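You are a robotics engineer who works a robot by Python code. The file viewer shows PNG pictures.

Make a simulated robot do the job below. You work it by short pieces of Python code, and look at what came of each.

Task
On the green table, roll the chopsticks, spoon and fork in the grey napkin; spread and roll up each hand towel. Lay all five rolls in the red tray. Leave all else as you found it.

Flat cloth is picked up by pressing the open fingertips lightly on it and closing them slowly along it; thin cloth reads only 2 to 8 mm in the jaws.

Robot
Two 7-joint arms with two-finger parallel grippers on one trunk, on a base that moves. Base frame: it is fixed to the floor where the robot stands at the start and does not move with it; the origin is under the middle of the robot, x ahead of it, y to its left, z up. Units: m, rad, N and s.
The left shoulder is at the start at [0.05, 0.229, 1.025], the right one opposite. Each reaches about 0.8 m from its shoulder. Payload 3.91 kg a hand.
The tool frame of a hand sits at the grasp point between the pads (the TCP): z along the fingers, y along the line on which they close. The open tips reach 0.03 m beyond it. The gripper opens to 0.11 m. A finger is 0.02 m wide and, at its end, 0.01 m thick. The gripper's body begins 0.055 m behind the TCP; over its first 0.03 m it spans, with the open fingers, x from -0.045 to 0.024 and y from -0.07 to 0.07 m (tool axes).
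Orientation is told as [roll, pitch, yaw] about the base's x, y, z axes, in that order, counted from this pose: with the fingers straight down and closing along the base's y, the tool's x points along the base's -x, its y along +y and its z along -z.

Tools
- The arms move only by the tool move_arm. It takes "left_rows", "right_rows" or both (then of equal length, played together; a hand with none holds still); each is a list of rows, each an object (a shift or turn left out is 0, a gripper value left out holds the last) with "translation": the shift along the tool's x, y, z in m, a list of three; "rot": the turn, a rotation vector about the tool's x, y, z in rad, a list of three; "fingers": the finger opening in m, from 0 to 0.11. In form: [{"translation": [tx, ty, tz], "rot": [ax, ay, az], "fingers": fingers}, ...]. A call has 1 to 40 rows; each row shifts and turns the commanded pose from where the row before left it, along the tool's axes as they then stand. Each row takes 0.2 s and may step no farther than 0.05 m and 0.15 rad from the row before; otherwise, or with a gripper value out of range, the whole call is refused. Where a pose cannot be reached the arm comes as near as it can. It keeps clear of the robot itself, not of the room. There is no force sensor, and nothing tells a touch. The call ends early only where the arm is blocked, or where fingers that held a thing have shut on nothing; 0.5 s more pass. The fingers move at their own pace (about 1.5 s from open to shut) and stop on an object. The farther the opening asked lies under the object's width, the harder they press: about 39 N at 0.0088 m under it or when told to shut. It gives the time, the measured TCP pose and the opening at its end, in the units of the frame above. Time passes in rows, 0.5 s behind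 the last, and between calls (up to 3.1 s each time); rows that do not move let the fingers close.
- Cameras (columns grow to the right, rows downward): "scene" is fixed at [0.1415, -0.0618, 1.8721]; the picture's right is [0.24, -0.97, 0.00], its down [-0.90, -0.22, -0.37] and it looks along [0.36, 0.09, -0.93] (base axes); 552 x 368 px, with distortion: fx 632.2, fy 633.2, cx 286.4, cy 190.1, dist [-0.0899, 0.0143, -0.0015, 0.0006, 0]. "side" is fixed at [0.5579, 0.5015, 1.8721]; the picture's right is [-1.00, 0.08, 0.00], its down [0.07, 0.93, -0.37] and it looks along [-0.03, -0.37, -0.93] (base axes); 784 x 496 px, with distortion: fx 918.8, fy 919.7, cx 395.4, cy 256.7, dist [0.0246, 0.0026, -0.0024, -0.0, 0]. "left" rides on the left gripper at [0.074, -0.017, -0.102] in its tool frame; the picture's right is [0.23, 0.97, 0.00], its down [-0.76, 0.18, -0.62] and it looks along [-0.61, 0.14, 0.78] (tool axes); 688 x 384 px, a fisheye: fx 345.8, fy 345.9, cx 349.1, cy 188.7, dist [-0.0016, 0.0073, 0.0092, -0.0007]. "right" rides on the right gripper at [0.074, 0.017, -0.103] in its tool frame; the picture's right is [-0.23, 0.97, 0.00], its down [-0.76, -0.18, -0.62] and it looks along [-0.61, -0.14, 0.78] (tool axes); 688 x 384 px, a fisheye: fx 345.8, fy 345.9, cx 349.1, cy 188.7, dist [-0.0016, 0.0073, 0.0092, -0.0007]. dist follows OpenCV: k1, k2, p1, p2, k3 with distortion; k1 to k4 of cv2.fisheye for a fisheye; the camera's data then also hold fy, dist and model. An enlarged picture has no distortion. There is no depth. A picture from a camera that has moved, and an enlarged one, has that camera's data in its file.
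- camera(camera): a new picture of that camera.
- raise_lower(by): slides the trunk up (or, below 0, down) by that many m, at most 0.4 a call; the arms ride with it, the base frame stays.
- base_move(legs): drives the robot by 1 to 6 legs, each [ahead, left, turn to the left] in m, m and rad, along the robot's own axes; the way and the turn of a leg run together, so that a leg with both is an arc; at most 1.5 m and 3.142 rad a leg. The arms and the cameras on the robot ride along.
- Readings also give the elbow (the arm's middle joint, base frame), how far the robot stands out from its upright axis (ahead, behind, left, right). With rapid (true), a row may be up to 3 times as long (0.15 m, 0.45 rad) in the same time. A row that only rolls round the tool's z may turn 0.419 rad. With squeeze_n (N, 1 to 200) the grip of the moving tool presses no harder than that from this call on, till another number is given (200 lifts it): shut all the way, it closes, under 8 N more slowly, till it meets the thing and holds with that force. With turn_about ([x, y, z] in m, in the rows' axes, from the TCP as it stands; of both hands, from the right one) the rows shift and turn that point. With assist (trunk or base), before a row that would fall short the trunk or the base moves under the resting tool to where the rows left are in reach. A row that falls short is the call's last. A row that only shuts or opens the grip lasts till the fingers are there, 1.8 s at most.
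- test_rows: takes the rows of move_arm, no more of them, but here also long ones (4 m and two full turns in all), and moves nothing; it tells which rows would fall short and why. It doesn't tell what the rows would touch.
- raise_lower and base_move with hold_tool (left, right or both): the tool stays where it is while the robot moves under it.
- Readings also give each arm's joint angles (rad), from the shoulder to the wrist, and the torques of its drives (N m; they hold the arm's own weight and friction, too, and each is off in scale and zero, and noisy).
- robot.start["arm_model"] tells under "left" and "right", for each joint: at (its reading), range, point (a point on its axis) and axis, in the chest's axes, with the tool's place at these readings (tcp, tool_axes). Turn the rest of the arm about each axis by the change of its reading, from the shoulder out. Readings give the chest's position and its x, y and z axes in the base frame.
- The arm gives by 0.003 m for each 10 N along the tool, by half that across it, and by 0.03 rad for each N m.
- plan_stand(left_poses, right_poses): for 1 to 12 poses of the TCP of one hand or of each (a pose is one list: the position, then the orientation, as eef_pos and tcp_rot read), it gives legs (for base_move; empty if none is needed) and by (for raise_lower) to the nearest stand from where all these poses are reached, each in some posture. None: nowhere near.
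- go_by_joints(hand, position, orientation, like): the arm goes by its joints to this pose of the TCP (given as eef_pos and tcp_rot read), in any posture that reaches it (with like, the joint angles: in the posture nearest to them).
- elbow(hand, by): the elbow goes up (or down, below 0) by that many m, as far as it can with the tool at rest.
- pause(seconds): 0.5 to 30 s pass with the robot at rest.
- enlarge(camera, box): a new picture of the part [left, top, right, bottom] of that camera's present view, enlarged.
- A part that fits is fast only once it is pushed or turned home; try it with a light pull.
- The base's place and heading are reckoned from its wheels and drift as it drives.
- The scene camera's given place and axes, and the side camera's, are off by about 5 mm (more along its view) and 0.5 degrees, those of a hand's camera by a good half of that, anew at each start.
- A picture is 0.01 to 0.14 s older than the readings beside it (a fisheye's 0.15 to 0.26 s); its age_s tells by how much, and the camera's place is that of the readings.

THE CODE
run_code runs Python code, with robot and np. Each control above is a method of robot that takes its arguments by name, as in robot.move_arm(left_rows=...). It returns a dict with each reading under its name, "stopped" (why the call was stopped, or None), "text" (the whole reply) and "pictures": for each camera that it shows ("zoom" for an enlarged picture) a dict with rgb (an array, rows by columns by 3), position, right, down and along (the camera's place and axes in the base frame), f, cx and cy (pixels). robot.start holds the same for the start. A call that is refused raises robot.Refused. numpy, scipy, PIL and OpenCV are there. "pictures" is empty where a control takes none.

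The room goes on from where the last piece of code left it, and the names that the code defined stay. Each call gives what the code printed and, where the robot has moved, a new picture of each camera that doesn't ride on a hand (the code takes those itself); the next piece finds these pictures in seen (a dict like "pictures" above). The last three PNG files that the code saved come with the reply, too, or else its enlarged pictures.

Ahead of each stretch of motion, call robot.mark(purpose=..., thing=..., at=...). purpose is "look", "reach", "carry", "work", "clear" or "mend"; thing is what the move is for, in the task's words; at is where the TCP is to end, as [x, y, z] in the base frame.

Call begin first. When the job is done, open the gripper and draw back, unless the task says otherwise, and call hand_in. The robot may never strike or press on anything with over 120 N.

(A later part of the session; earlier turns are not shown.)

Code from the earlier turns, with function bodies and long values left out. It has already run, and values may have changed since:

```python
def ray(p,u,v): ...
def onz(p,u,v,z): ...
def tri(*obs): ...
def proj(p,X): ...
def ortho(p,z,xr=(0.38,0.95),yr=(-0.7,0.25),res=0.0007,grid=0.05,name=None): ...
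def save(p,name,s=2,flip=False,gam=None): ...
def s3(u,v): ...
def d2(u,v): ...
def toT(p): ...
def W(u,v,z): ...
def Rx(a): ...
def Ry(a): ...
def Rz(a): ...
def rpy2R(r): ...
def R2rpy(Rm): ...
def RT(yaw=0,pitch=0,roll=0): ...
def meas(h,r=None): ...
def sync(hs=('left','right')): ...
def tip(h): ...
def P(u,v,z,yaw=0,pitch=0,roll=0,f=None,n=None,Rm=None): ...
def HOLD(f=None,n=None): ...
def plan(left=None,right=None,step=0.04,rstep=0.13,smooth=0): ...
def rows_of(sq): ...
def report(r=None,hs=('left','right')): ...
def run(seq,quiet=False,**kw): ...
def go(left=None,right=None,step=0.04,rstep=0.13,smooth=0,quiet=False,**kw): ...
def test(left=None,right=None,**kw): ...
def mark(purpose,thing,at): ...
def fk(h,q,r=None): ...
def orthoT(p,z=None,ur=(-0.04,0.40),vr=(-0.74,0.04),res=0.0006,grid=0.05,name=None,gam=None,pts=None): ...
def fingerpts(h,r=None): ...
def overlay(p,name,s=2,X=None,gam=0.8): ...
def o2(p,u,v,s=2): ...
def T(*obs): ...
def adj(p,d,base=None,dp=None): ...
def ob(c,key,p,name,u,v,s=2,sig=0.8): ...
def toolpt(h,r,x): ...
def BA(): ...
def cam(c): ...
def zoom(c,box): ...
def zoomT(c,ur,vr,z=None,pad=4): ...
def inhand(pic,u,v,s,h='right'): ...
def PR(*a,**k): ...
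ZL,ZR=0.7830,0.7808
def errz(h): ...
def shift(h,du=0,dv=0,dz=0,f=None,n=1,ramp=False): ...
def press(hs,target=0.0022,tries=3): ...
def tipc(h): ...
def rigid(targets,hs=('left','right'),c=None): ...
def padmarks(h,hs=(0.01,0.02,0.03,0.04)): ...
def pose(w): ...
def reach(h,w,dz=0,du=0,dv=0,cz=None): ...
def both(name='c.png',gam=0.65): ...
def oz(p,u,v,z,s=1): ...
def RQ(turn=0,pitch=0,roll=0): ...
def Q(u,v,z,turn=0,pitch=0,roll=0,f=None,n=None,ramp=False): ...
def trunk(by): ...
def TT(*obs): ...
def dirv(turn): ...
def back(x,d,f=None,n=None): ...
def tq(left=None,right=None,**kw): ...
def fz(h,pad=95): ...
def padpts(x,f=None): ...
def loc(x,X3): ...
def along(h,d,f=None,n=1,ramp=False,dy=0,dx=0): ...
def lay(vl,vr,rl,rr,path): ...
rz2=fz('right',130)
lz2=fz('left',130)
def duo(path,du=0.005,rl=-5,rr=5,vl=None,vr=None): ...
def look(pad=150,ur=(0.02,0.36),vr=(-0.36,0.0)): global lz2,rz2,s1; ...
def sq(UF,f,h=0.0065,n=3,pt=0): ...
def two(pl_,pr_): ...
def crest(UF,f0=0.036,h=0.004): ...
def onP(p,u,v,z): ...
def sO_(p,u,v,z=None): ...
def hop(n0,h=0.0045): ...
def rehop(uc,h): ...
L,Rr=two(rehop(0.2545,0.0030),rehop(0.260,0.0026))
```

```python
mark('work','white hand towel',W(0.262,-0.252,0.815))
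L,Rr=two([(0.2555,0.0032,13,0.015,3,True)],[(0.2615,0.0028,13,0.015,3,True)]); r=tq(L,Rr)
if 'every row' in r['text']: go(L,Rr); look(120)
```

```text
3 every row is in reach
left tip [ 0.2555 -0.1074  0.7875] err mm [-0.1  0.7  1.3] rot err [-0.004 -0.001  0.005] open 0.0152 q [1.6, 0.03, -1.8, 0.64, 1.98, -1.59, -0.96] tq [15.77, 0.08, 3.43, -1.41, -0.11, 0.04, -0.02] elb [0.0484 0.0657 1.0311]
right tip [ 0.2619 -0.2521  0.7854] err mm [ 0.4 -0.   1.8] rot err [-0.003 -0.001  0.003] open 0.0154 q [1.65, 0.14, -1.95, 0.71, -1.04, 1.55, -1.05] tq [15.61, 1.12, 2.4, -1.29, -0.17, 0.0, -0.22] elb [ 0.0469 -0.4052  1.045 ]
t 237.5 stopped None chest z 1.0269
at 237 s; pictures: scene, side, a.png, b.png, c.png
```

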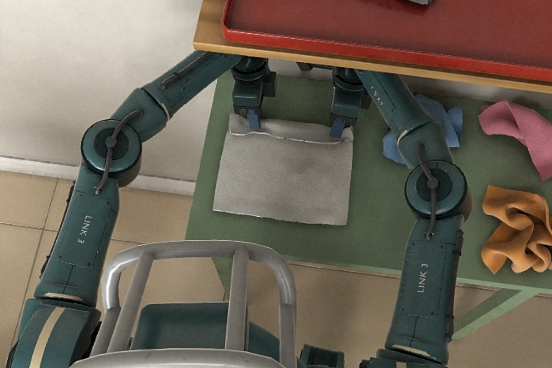

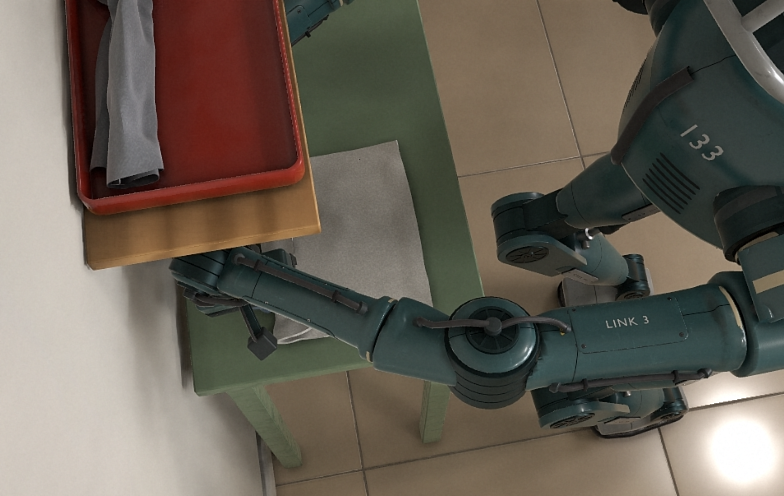

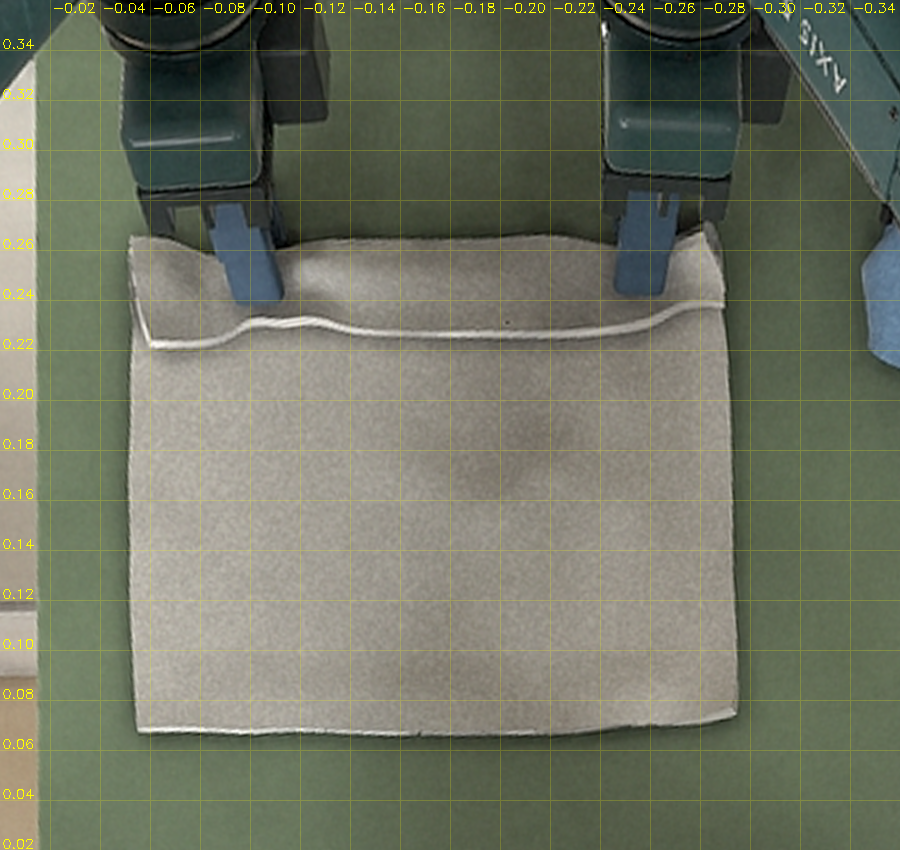

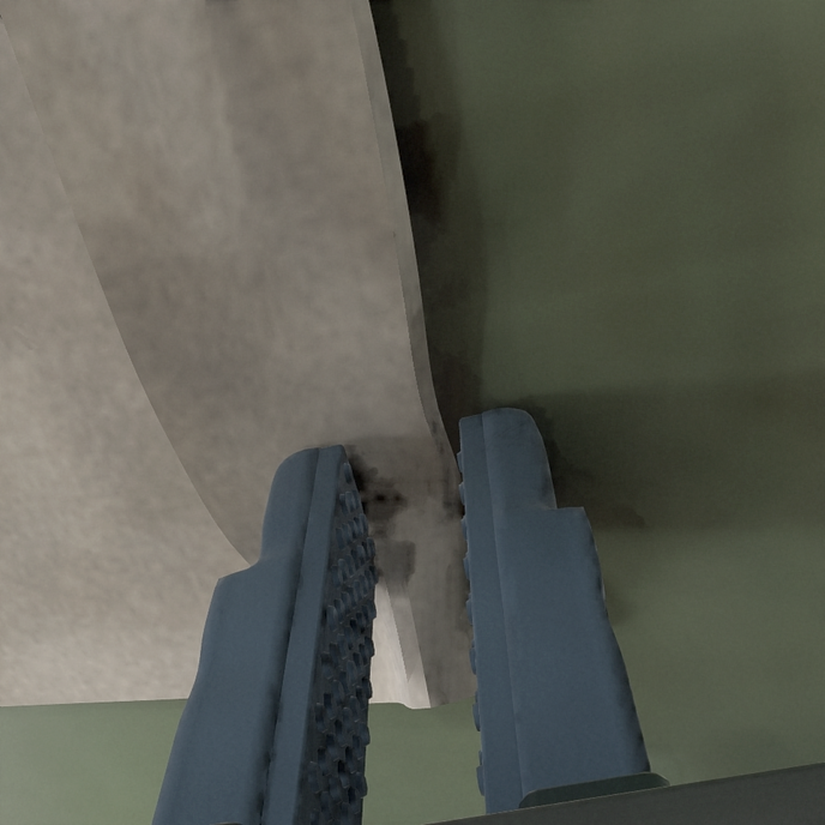

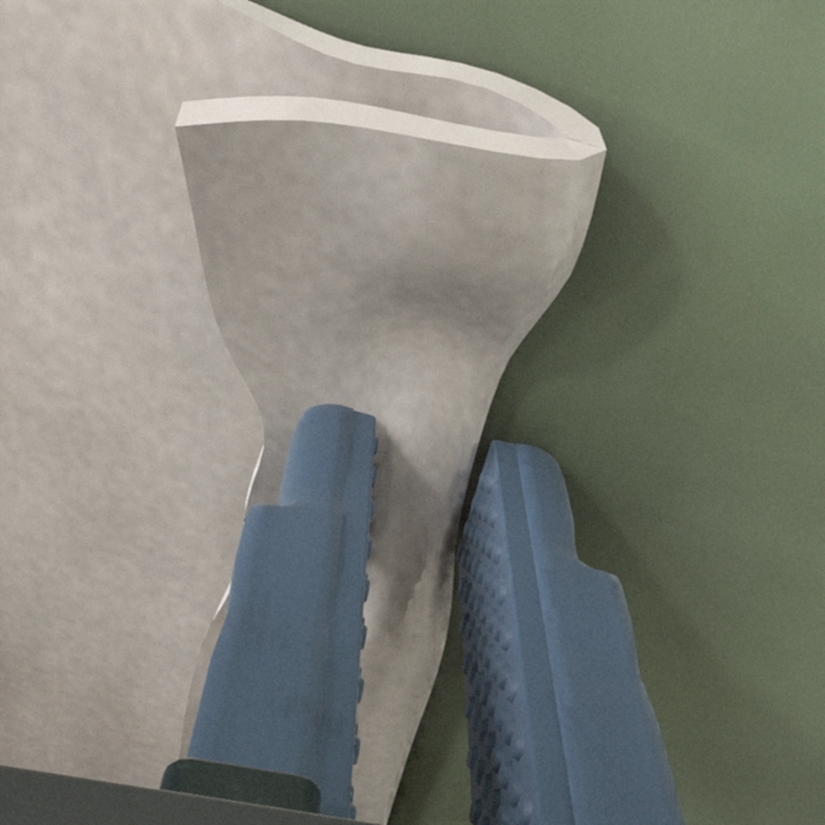

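```python
go([HOLD(f=0,n=1)],[HOLD(f=0,n=1)],squeeze_n=22); look(120)
```

```text
left tip [ 0.2546 -0.1085  0.7892] err mm [-0.9 -0.3  3. ] rot err [-0.006  0.003  0.004] open 0.004 q [1.6, 0.03, -1.8, 0.64, 1.98, -1.6, -0.96] tq [14.78, 1.03, 2.07, -1.79, -0.58, -0.29, -0.08] elb [0.0485 0.0647 1.0311]
right tip [ 0.2614 -0.2512  0.7866] err mm [-0.1  0.7  3. ] rot err [ 0.002 -0.001 -0.001] open 0.0091 q [1.65, 0.14, -1.95, 0.72, -1.04, 1.55, -1.04] tq [14.48, 2.08, 2.52, -1.09, -0.24, 0.03, -0.27] elb [ 0.0467 -0.4063  1.0449]
t 238.6 stopped None chest z 1.0269
at 239 s; pictures: scene, side, a.png, b.png, c.png
```

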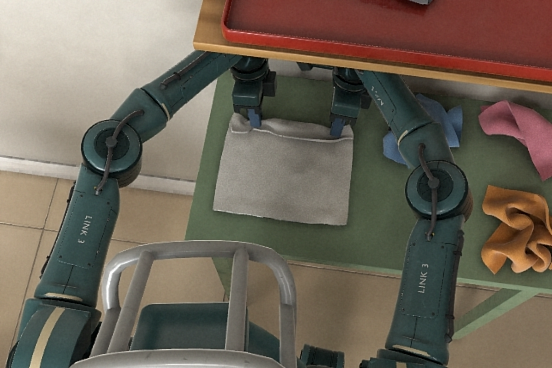

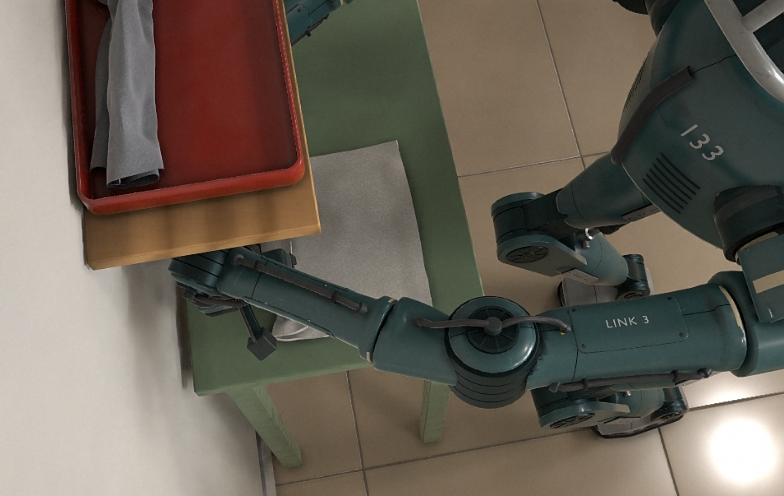

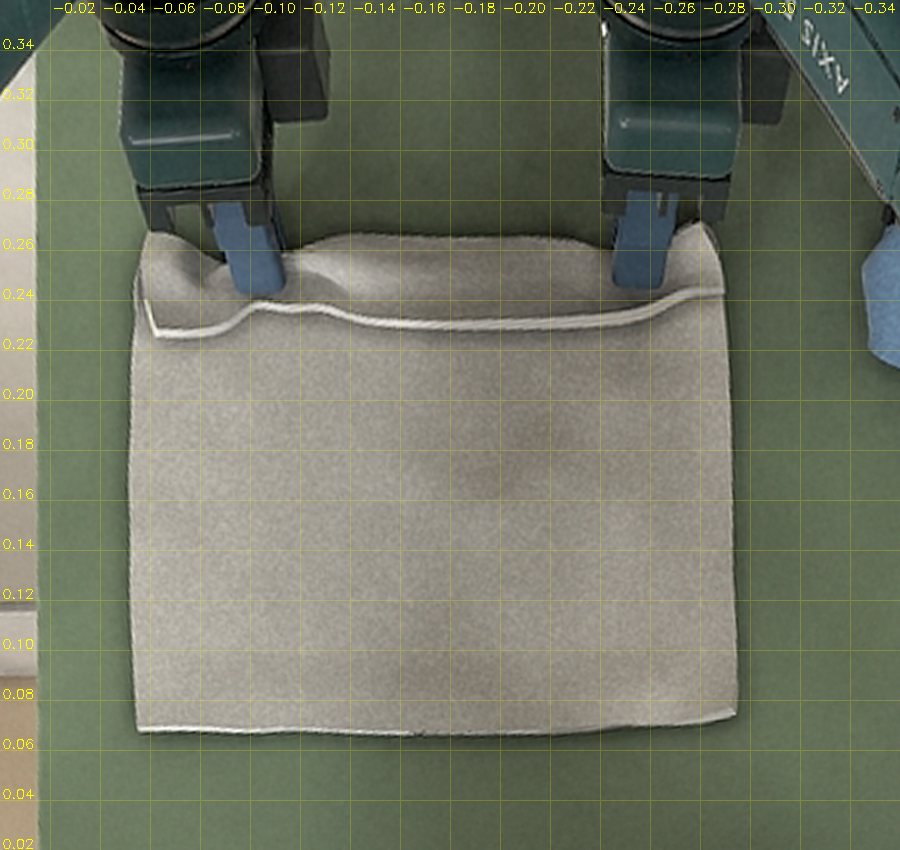

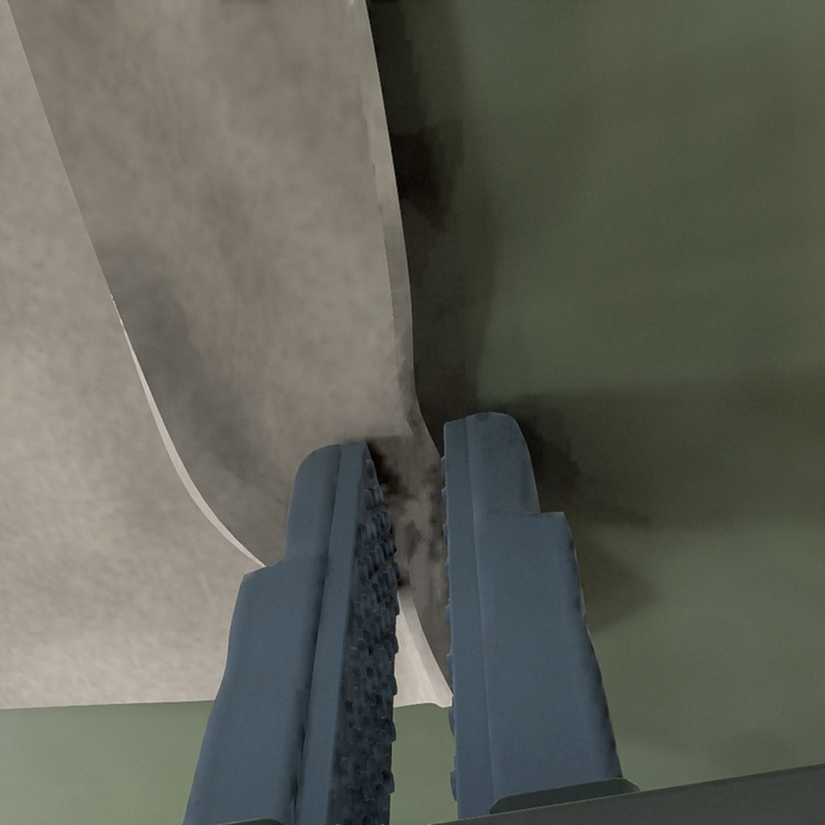

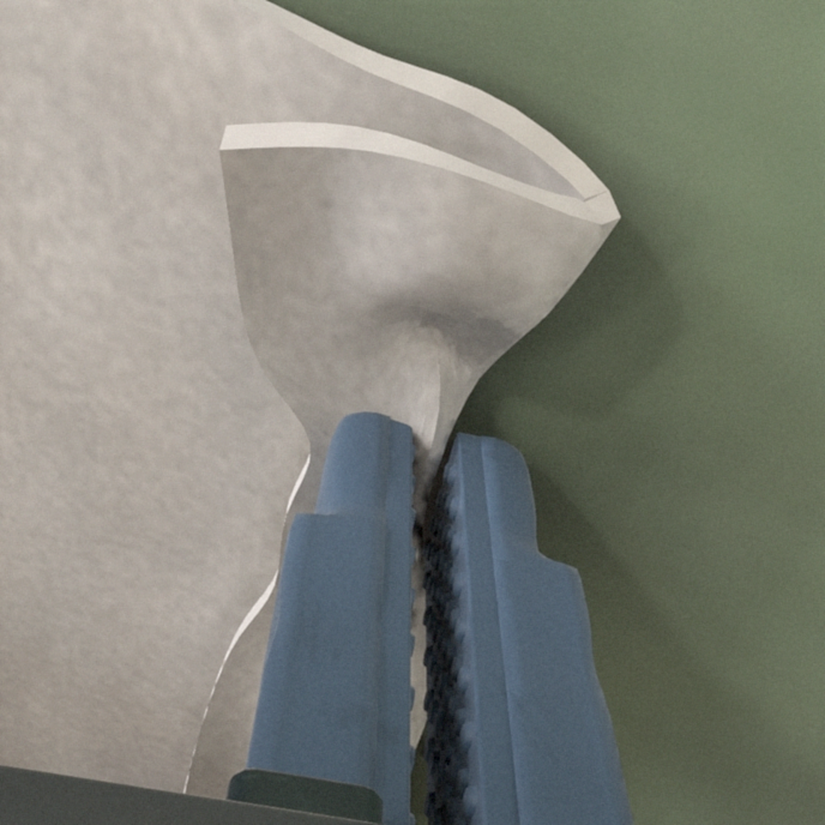

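```python
def arc(u0): return [(u0-0.002,0.013,8,None,1),(u0-0.010,0.027,-4,None,2),(u0-0.026,0.036,-18,None,2)]
L,Rr=two(arc(0.2555),arc(0.2615)); go(L,Rr,smooth=1); look(160)
```

```text
left tip [ 0.2293 -0.1071  0.8186] err mm [-0.2  1.  -0.4] rot err [-0.006  0.001  0.004] open 0.0036 q [1.86, 0.36, -1.94, 1.6, 1.56, -1.1, -0.34] tq [15.03, 0.34, 6.01, -2.22, -0.38, -0.21, 0.02] elb [0.0242 0.1694 1.1008]
right tip [ 0.2362 -0.2519  0.8168] err mm [ 0.7  0.  -0. ] rot err [-0.001 -0.001  0.007] open 0.0034 q [1.98, 0.45, -2.13, 1.64, -1.48, 0.97, -0.45] tq [13.87, 0.55, 5.03, -2.15, -0.31, 0.16, -0.32] elb [ 0.0043 -0.5016  1.1278]
t 240.2 stopped None chest z 1.0246
at 240 s; pictures: scene, side, a.png, b.png, c.png
```

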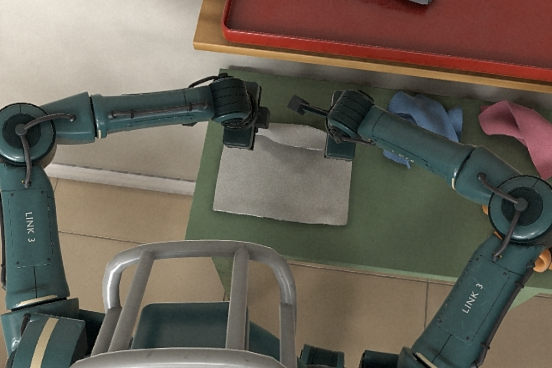

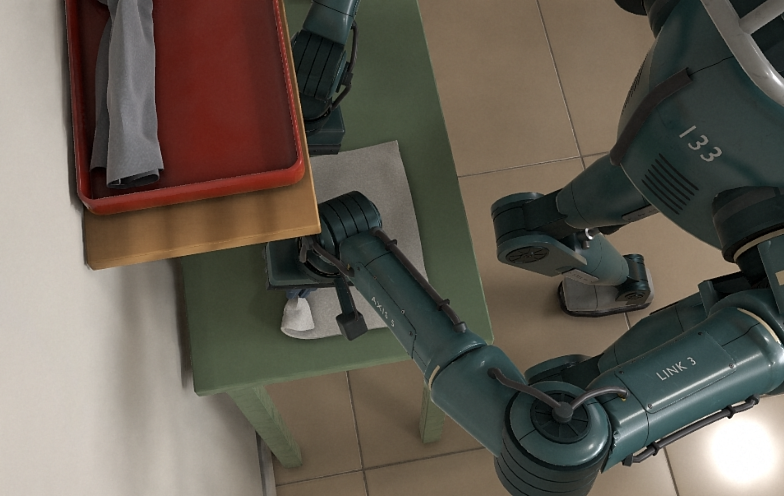

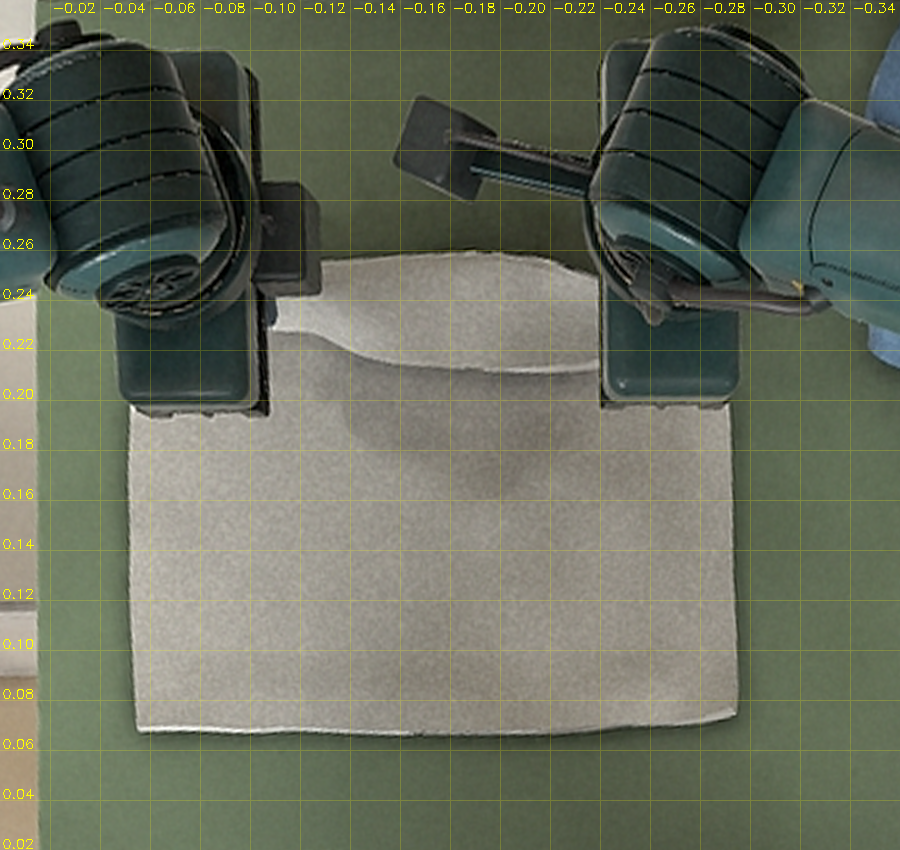

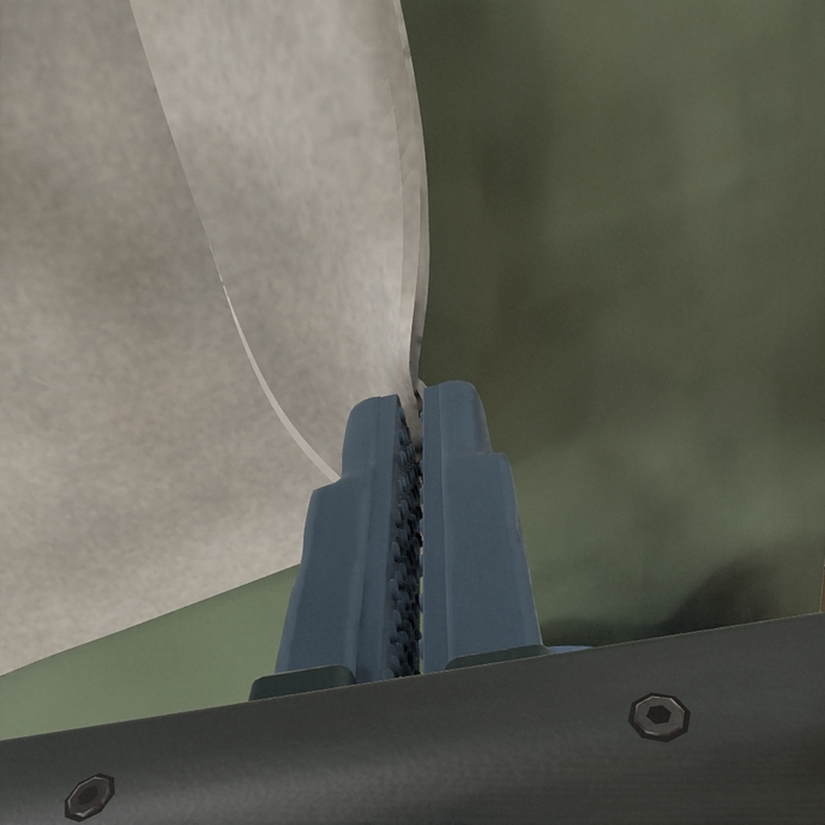

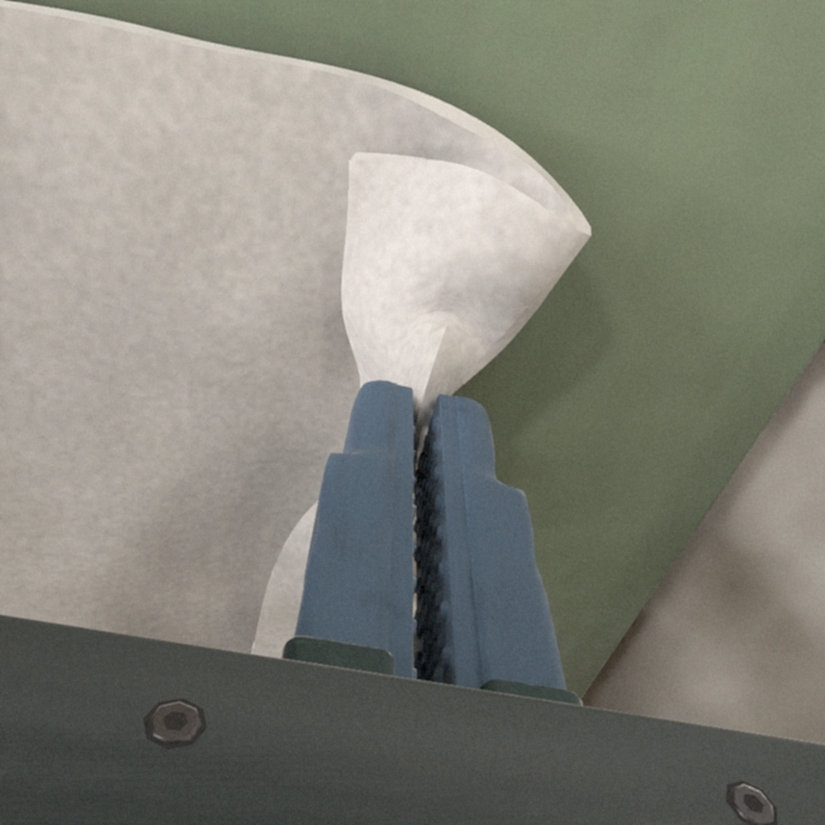

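```python
s2=zoom('side',[255,280,345,350]); overlay(s2,'a.png',1.2,gam=0.9)
```

```text
at 240 s; pictures: a.png
```

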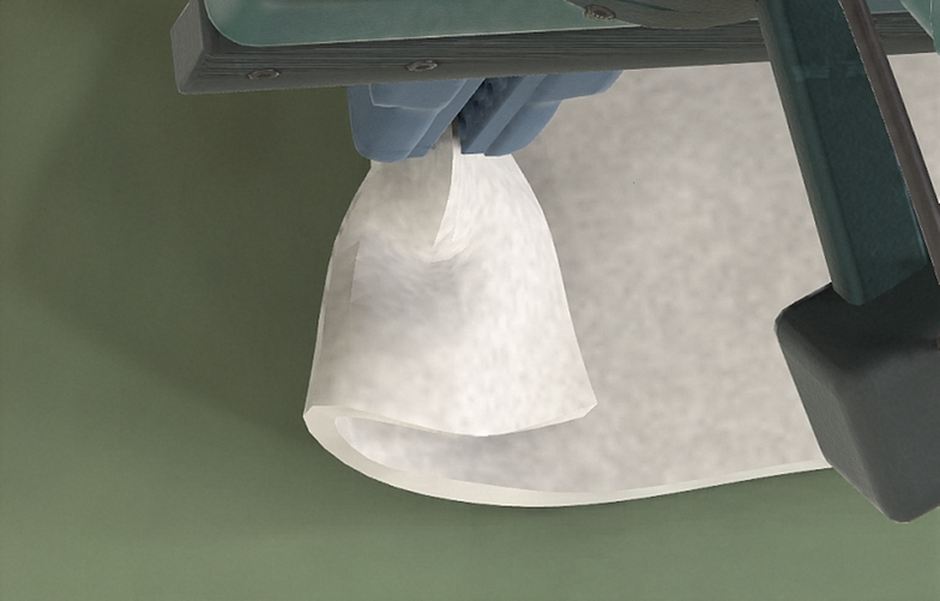

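```python
TT(o2(s2,595,406,1.2),o2(lz2,354,156,1.2)); TT(o2(s2,308,412,1.2),o2(lz2,588,232,1.2)); TT(o2(s2,438,250,1.2),o2(lz2,443,330,1.2))
```

```text
[ 0.2156 -0.065   0.7911] [0.9 0.9]
[ 0.2534 -0.0638  0.8146] [1.3 1.3]
[ 0.2321 -0.0846  0.8141] [2. 2.]
at 240 s; pictures: none, as the robot has not moved
```

```python
mark('mend','white hand towel',W(0.255,-0.252,0.83))
def backarc(u0): return [(u0-0.008,0.022,-4,None,2),(u0-0.002,0.012,4,None,1),(u0-0.002,0.015,5,0.012,1),(u0-0.004,0.023,6,0.041,2)]
L,Rr=two(backarc(0.2555),backarc(0.2615)); go(L,Rr,squeeze_n=200); look(150)
```

```text
left tip [ 0.251  -0.107   0.8056] err mm [-0.5  1.1 -0.4] rot err [-0.004 -0.001  0.004] open 0.0407 q [1.7, 0.15, -1.84, 0.95, 1.96, -1.45, -0.82] tq [18.01, 0.7, 5.2, -1.34, 0.02, -0.07, 0.03] elb [0.0452 0.1053 1.0581]
right tip [ 0.2576 -0.2525  0.8031] err mm [-0.  -0.4 -0.7] rot err [-0.004 -0.005  0.005] open 0.0412 q [1.77, 0.25, -2.0, 1.01, -1.07, 1.39, -0.92] tq [17.26, 1.39, 4.38, -1.21, -0.01, -0.03, -0.21] elb [ 0.0385 -0.4405  1.076 ]
t 241.8 stopped None chest z 1.0254
at 242 s; pictures: scene, side, a.png, b.png, c.png
```

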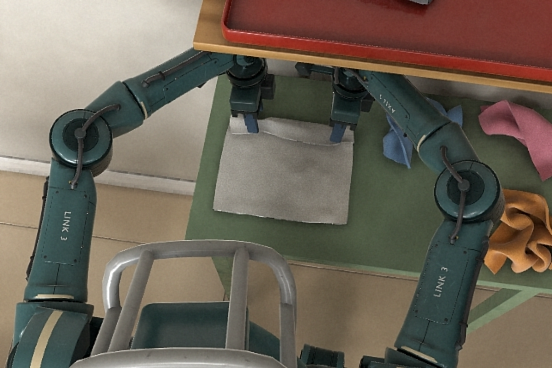

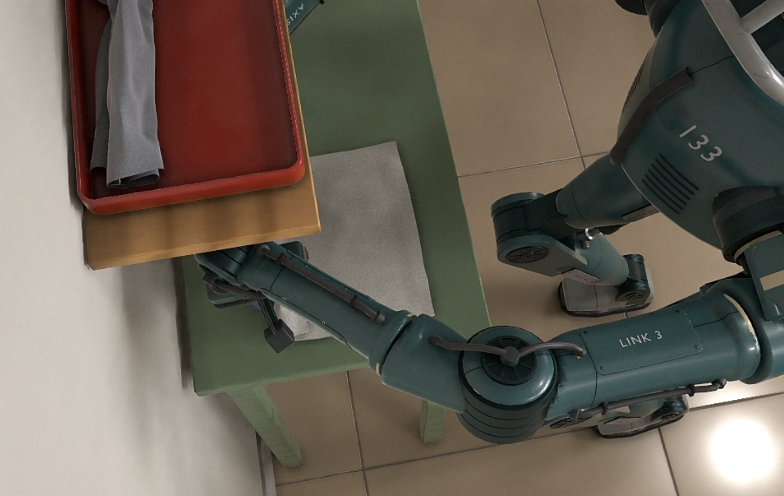

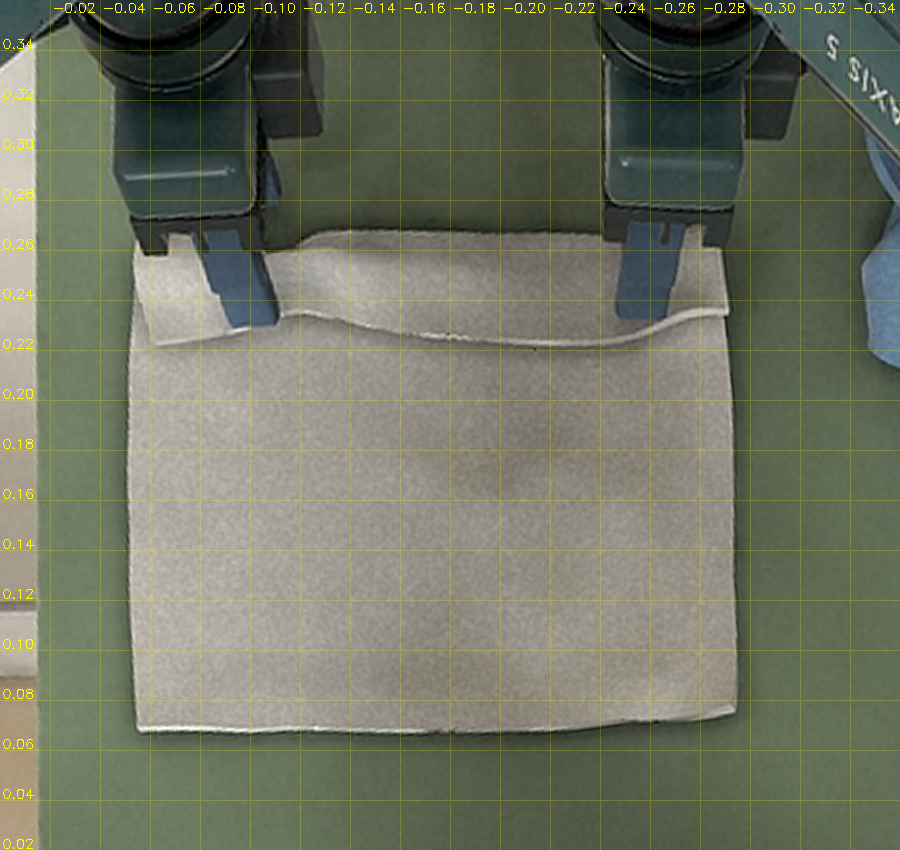

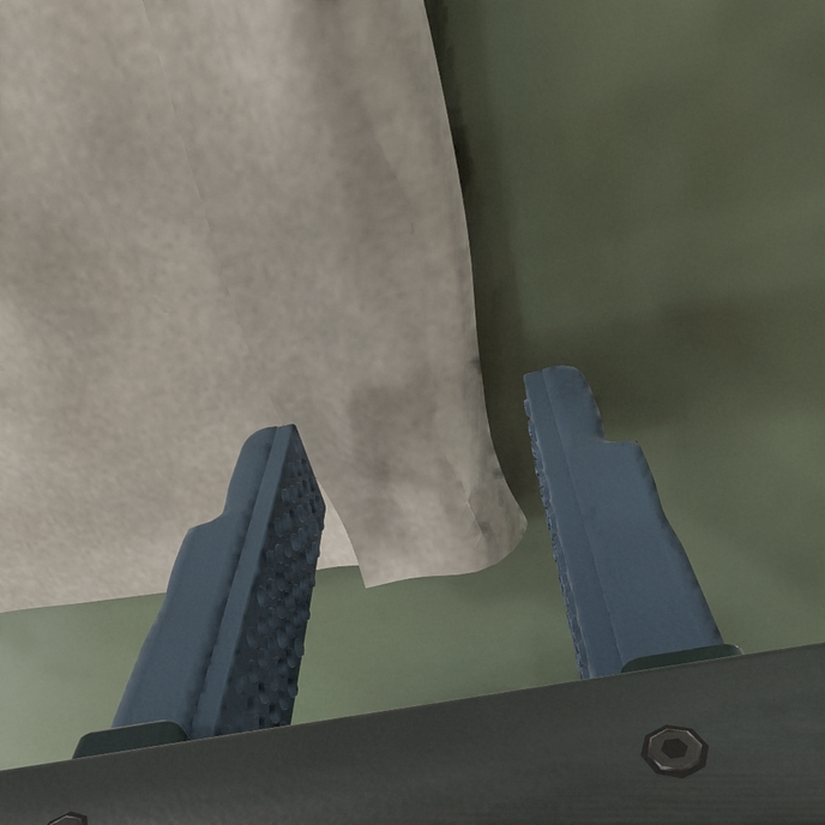

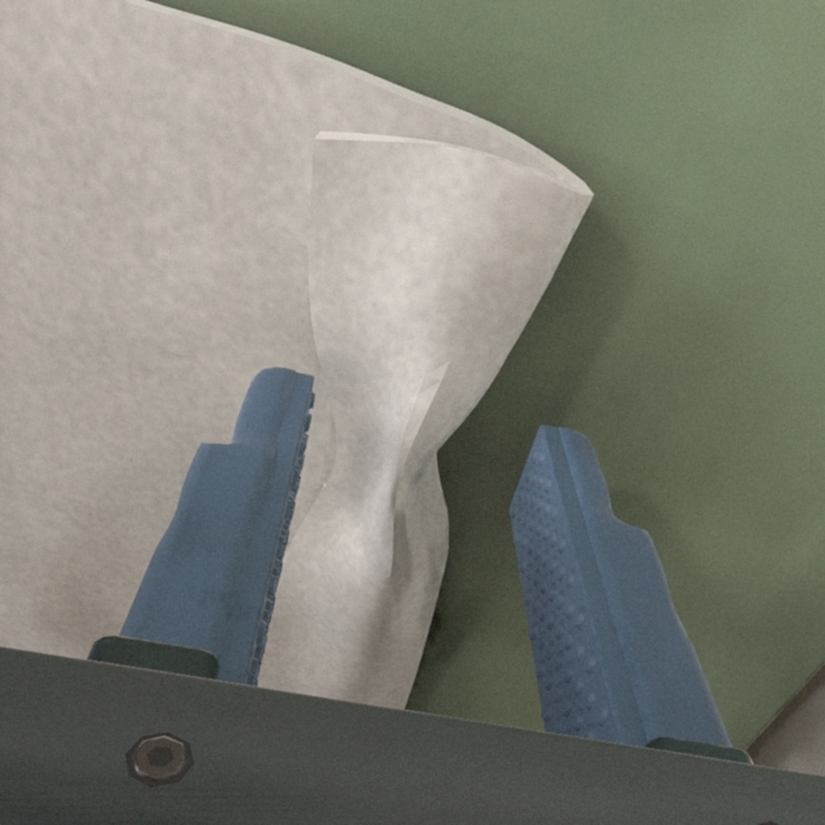

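```python
Xl=[oz(lz2,*p,ZL+0.008,1.2).tolist() for p in [(315,137),(310,270),(590,195),(540,300),(500,370)]]; print(Xl)
Xr=[oz(rz2,*p,ZR+0.008,1.2).tolist() for p in [(180,170),(215,300),(290,420),(458,150),(473,280),(482,380)]]; print(Xr)
```

```text
[[0.2222, -0.0644, 0.791], [0.2246, -0.0865, 0.791], [0.2679, -0.0611, 0.791], [0.2661, -0.0802, 0.791], [0.2634, -0.0955, 0.791]]
[[0.2246, -0.2003, 0.7888], [0.2223, -0.2232, 0.7888], [0.229, -0.25, 0.7888], [0.2738, -0.2077, 0.7888], [0.2722, -0.2293, 0.7888], [0.2703, -0.2486, 0.7888]]
at 242 s; pictures: none, as the robot has not moved
```

```python
VL,VR=-0.078,-0.234
def two(pl_,pr_,rl=0,rr=0):
    L=[Q(p[0],VL,ZL+p[1],0,p[2],rl,f=p[3],n=p[4],ramp=len(p)>5 and p[5]) for p in pl_]
    Rr=[Q(p[0],VR,ZR+p[1],0,p[2],rr,f=p[3],n=p[4],ramp=len(p)>5 and p[5]) for p in pr_]
    return L,Rr
mark('work','white hand towel',W(0.248,VR,0.815))
L,Rr=two([(0.2458,0.024,0.5,0.031,2),(0.2458,0.0033,0.3,0.031,3)],[(0.2485,0.024,0.5,0.035,2),(0.2485,0.003,0.5,0.035,3)]); go(L,Rr); look(130)
```

```text
left tip [ 0.2455 -0.0771  0.7887] err mm [-0.2  1.   2.4] rot err [-0.005  0.001  0.001] open 0.0306 q [1.72, 0.25, -1.9, 1.16, 1.83, -1.37, -0.71] tq [13.84, -0.37, 4.42, -1.59, -0.05, -0.02, -0.04] elb [0.0401 0.1347 1.0639]
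right tip [ 0.2487 -0.2342  0.7862] err mm [ 0.2 -0.1  2.4] rot err [-0.003 -0.002  0.006] open 0.0352 q [1.79, 0.22, -2.05, 1.14, -1.18, 1.29, -0.76] tq [13.97, 0.61, 3.83, -1.61, 0.01, -0.08, -0.26] elb [ 0.0385 -0.4314  1.0839]
t 243.3 stopped None chest z 1.0255
at 243 s; pictures: scene, side, a.png, b.png, c.png
```

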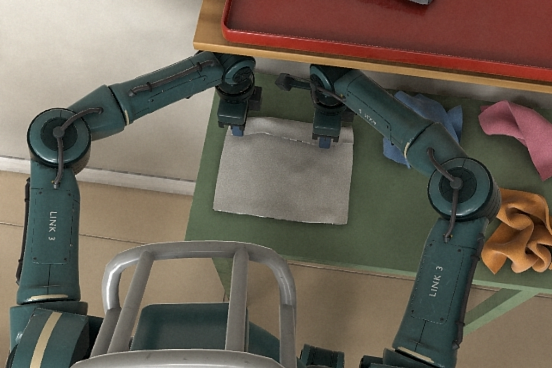

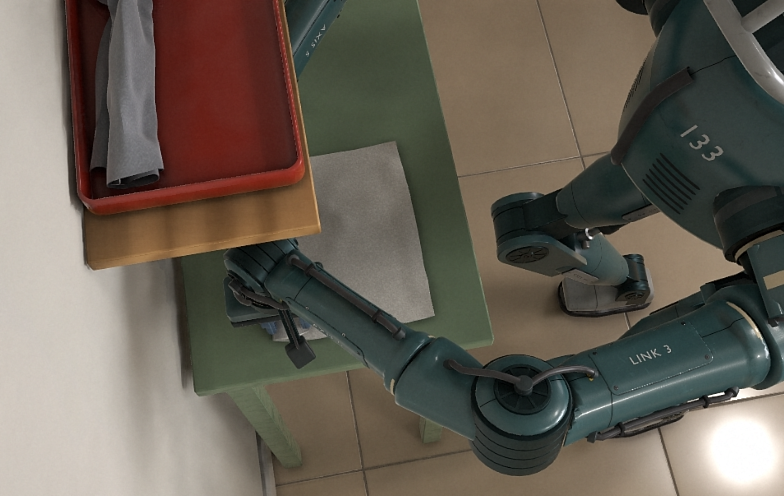

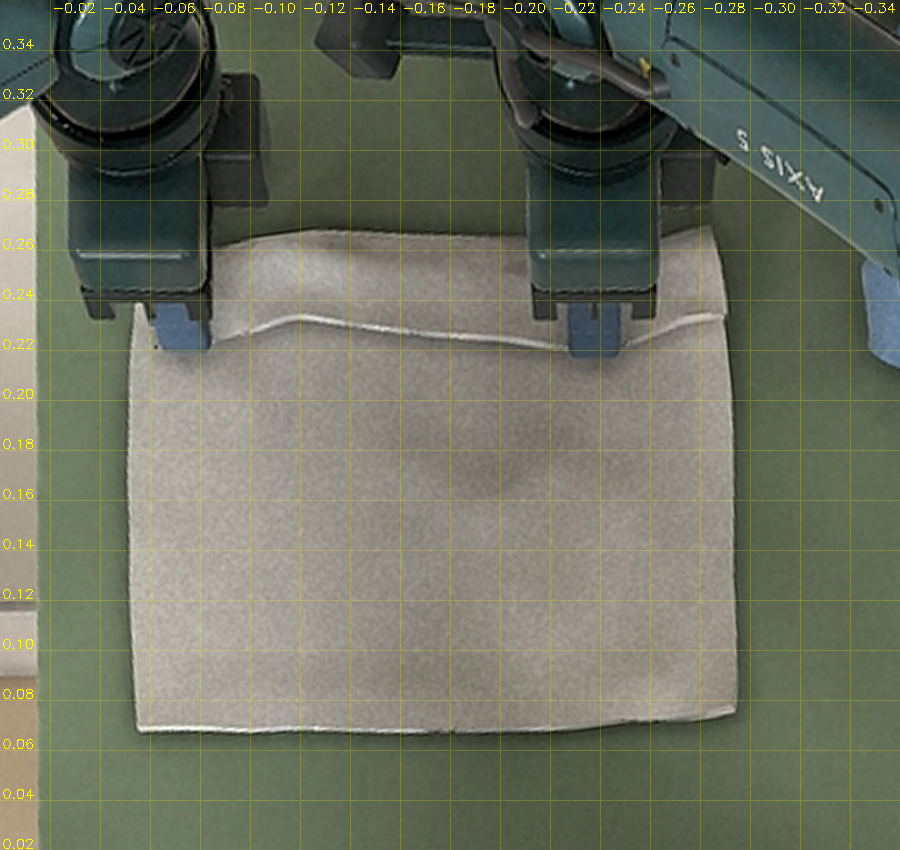

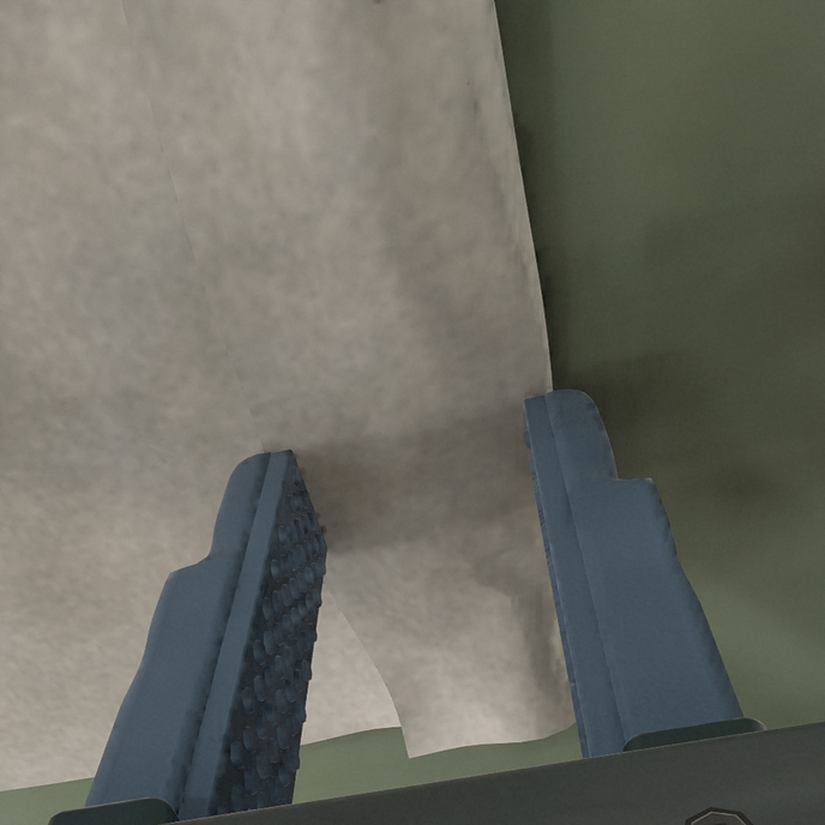

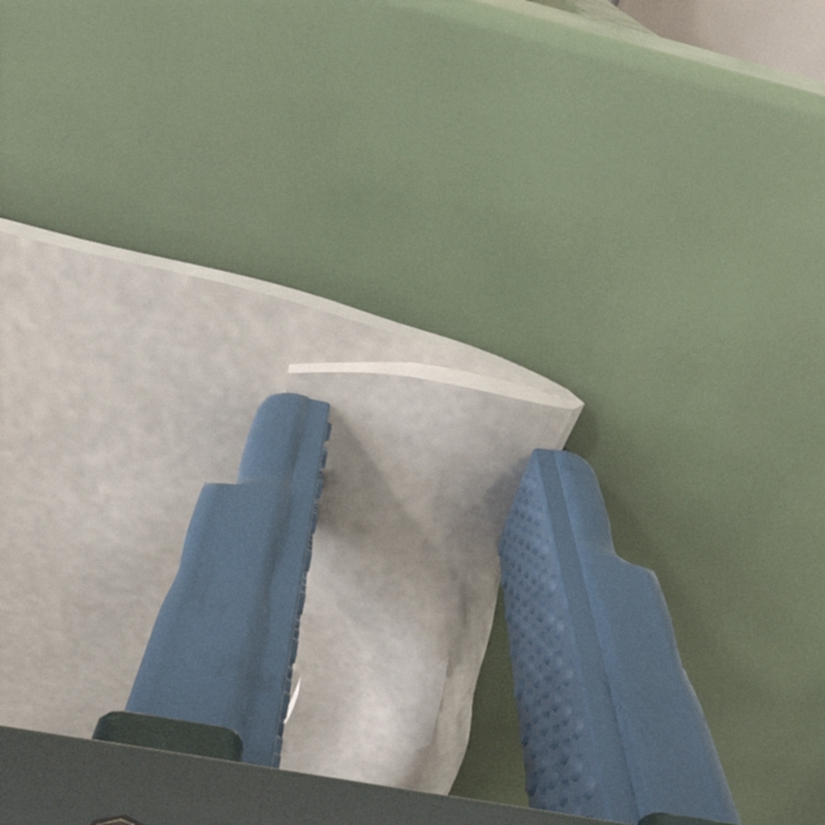

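```python
go([HOLD(f=0,n=1)],[HOLD(f=0,n=1)],squeeze_n=25); look(130)
```

```text
left tip [ 0.2459 -0.0773  0.7891] err mm [-0.1  0.7  2.8] rot err [ 0.001 -0.007  0.003] open 0.0046 q [1.73, 0.24, -1.92, 1.16, 1.84, -1.36, -0.71] tq [14.23, -0.24, 4.27, -1.09, 0.07, -0.12, -0.02] elb [0.0398 0.134  1.0669]
right tip [ 0.2493 -0.2337  0.7867] err mm [0.6 0.2 2.9] rot err [ 0.004 -0.005  0.001] open 0.0034 q [1.79, 0.22, -2.05, 1.15, -1.18, 1.28, -0.76] tq [13.96, 1.04, 3.03, -0.44, 0.09, 0.07, -0.2] elb [ 0.0381 -0.4327  1.084 ]
t 245.1 stopped None chest z 1.0256
at 245 s; pictures: scene, side, a.png, b.png, c.png
```

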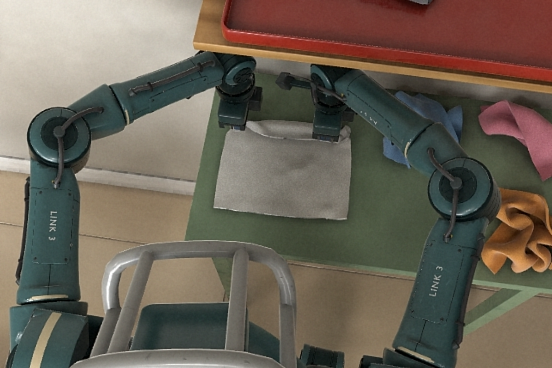

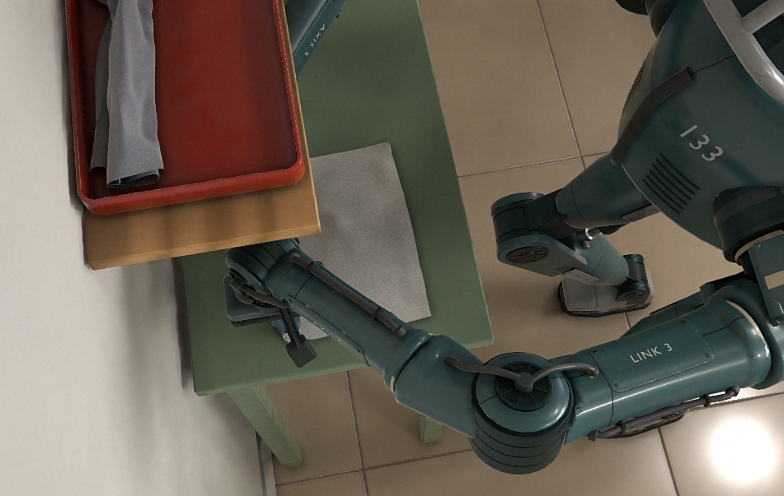

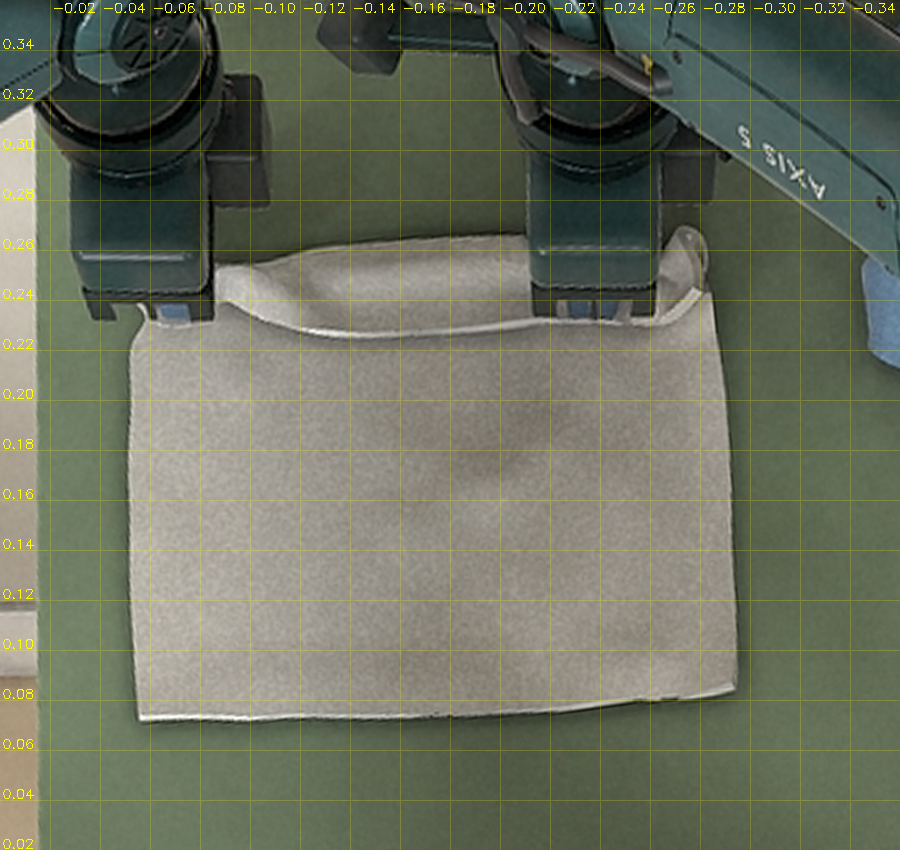

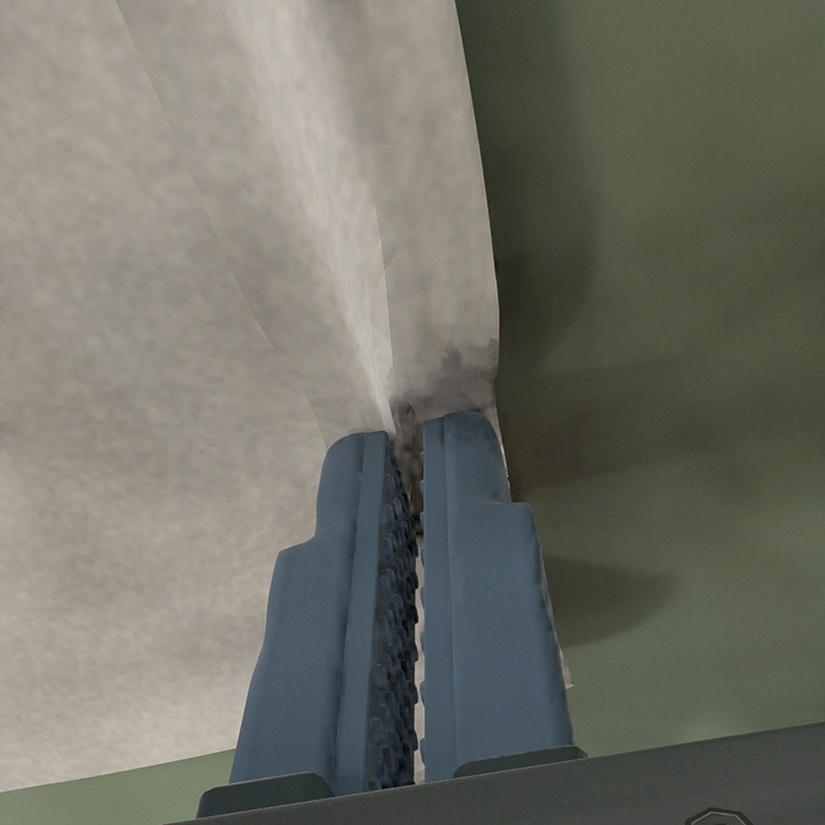

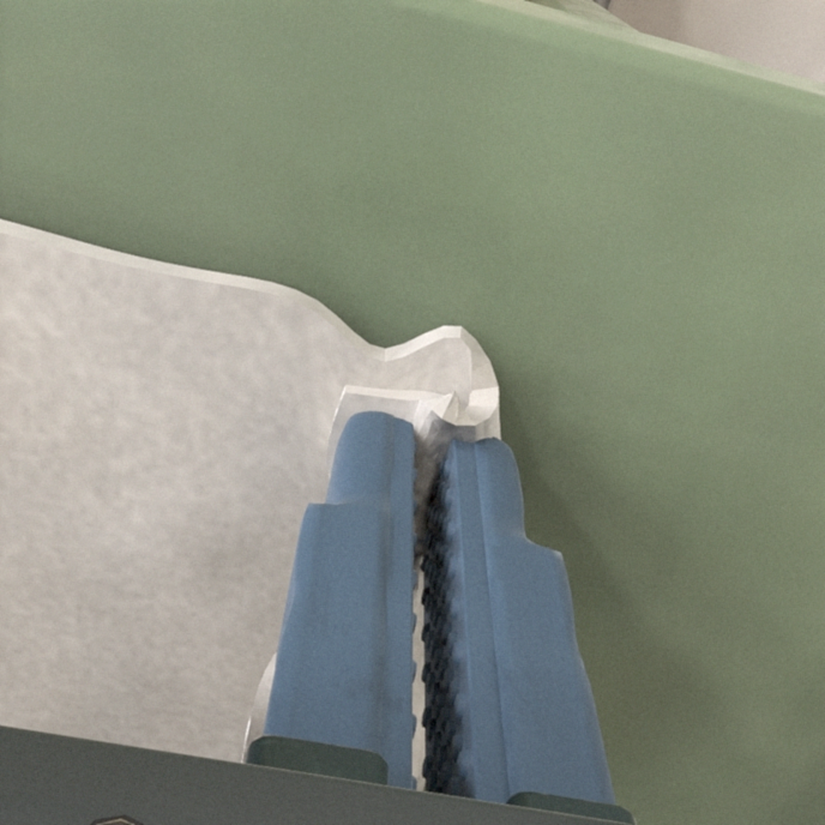

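```python
def tuck(u0): return [(u0+0.002,0.014,-8,None,1),(u0+0.007,0.030,-30,None,3),(u0+0.004,0.030,-52,None,3),(u0-0.006,0.020,-52,None,2)]
L,Rr=two(tuck(0.246),tuck(0.249)); r=tq(L,Rr)
if 'every row' in r['text']:
    go(L,Rr,smooth=1); look(170)
    s2=zoom('side',[255,275,355,355]); overlay(s2,'a.png',1.2,gam=0.9)
```

```text
10 every row is in reach
left tip [ 0.2398 -0.0772  0.8025] err mm [-0.1  0.8 -0.4] rot err [-0.007  0.003  0.006] open 0.0044 q [1.85, 0.38, -2.17, 1.96, 0.63, -1.18, 0.41] tq [14.03, -0.44, 5.74, -1.47, -0.6, -0.41, -0.08] elb [0.0238 0.1765 1.095 ]
right tip [ 0.2433 -0.2342  0.8005] err mm [ 0.2 -0.2 -0.5] rot err [-0.002 -0.006  0.001] open 0.003 q [1.89, 0.36, -2.24, 1.96, -2.52, 1.14, 0.45] tq [12.79, 0.54, 5.07, -1.19, -0.64, 0.33, -0.3] elb [ 0.0219 -0.4772  1.1059]
t 247.4 stopped None chest z 1.0256
at 247 s; pictures: scene, side, b.png, c.png, a.png
```

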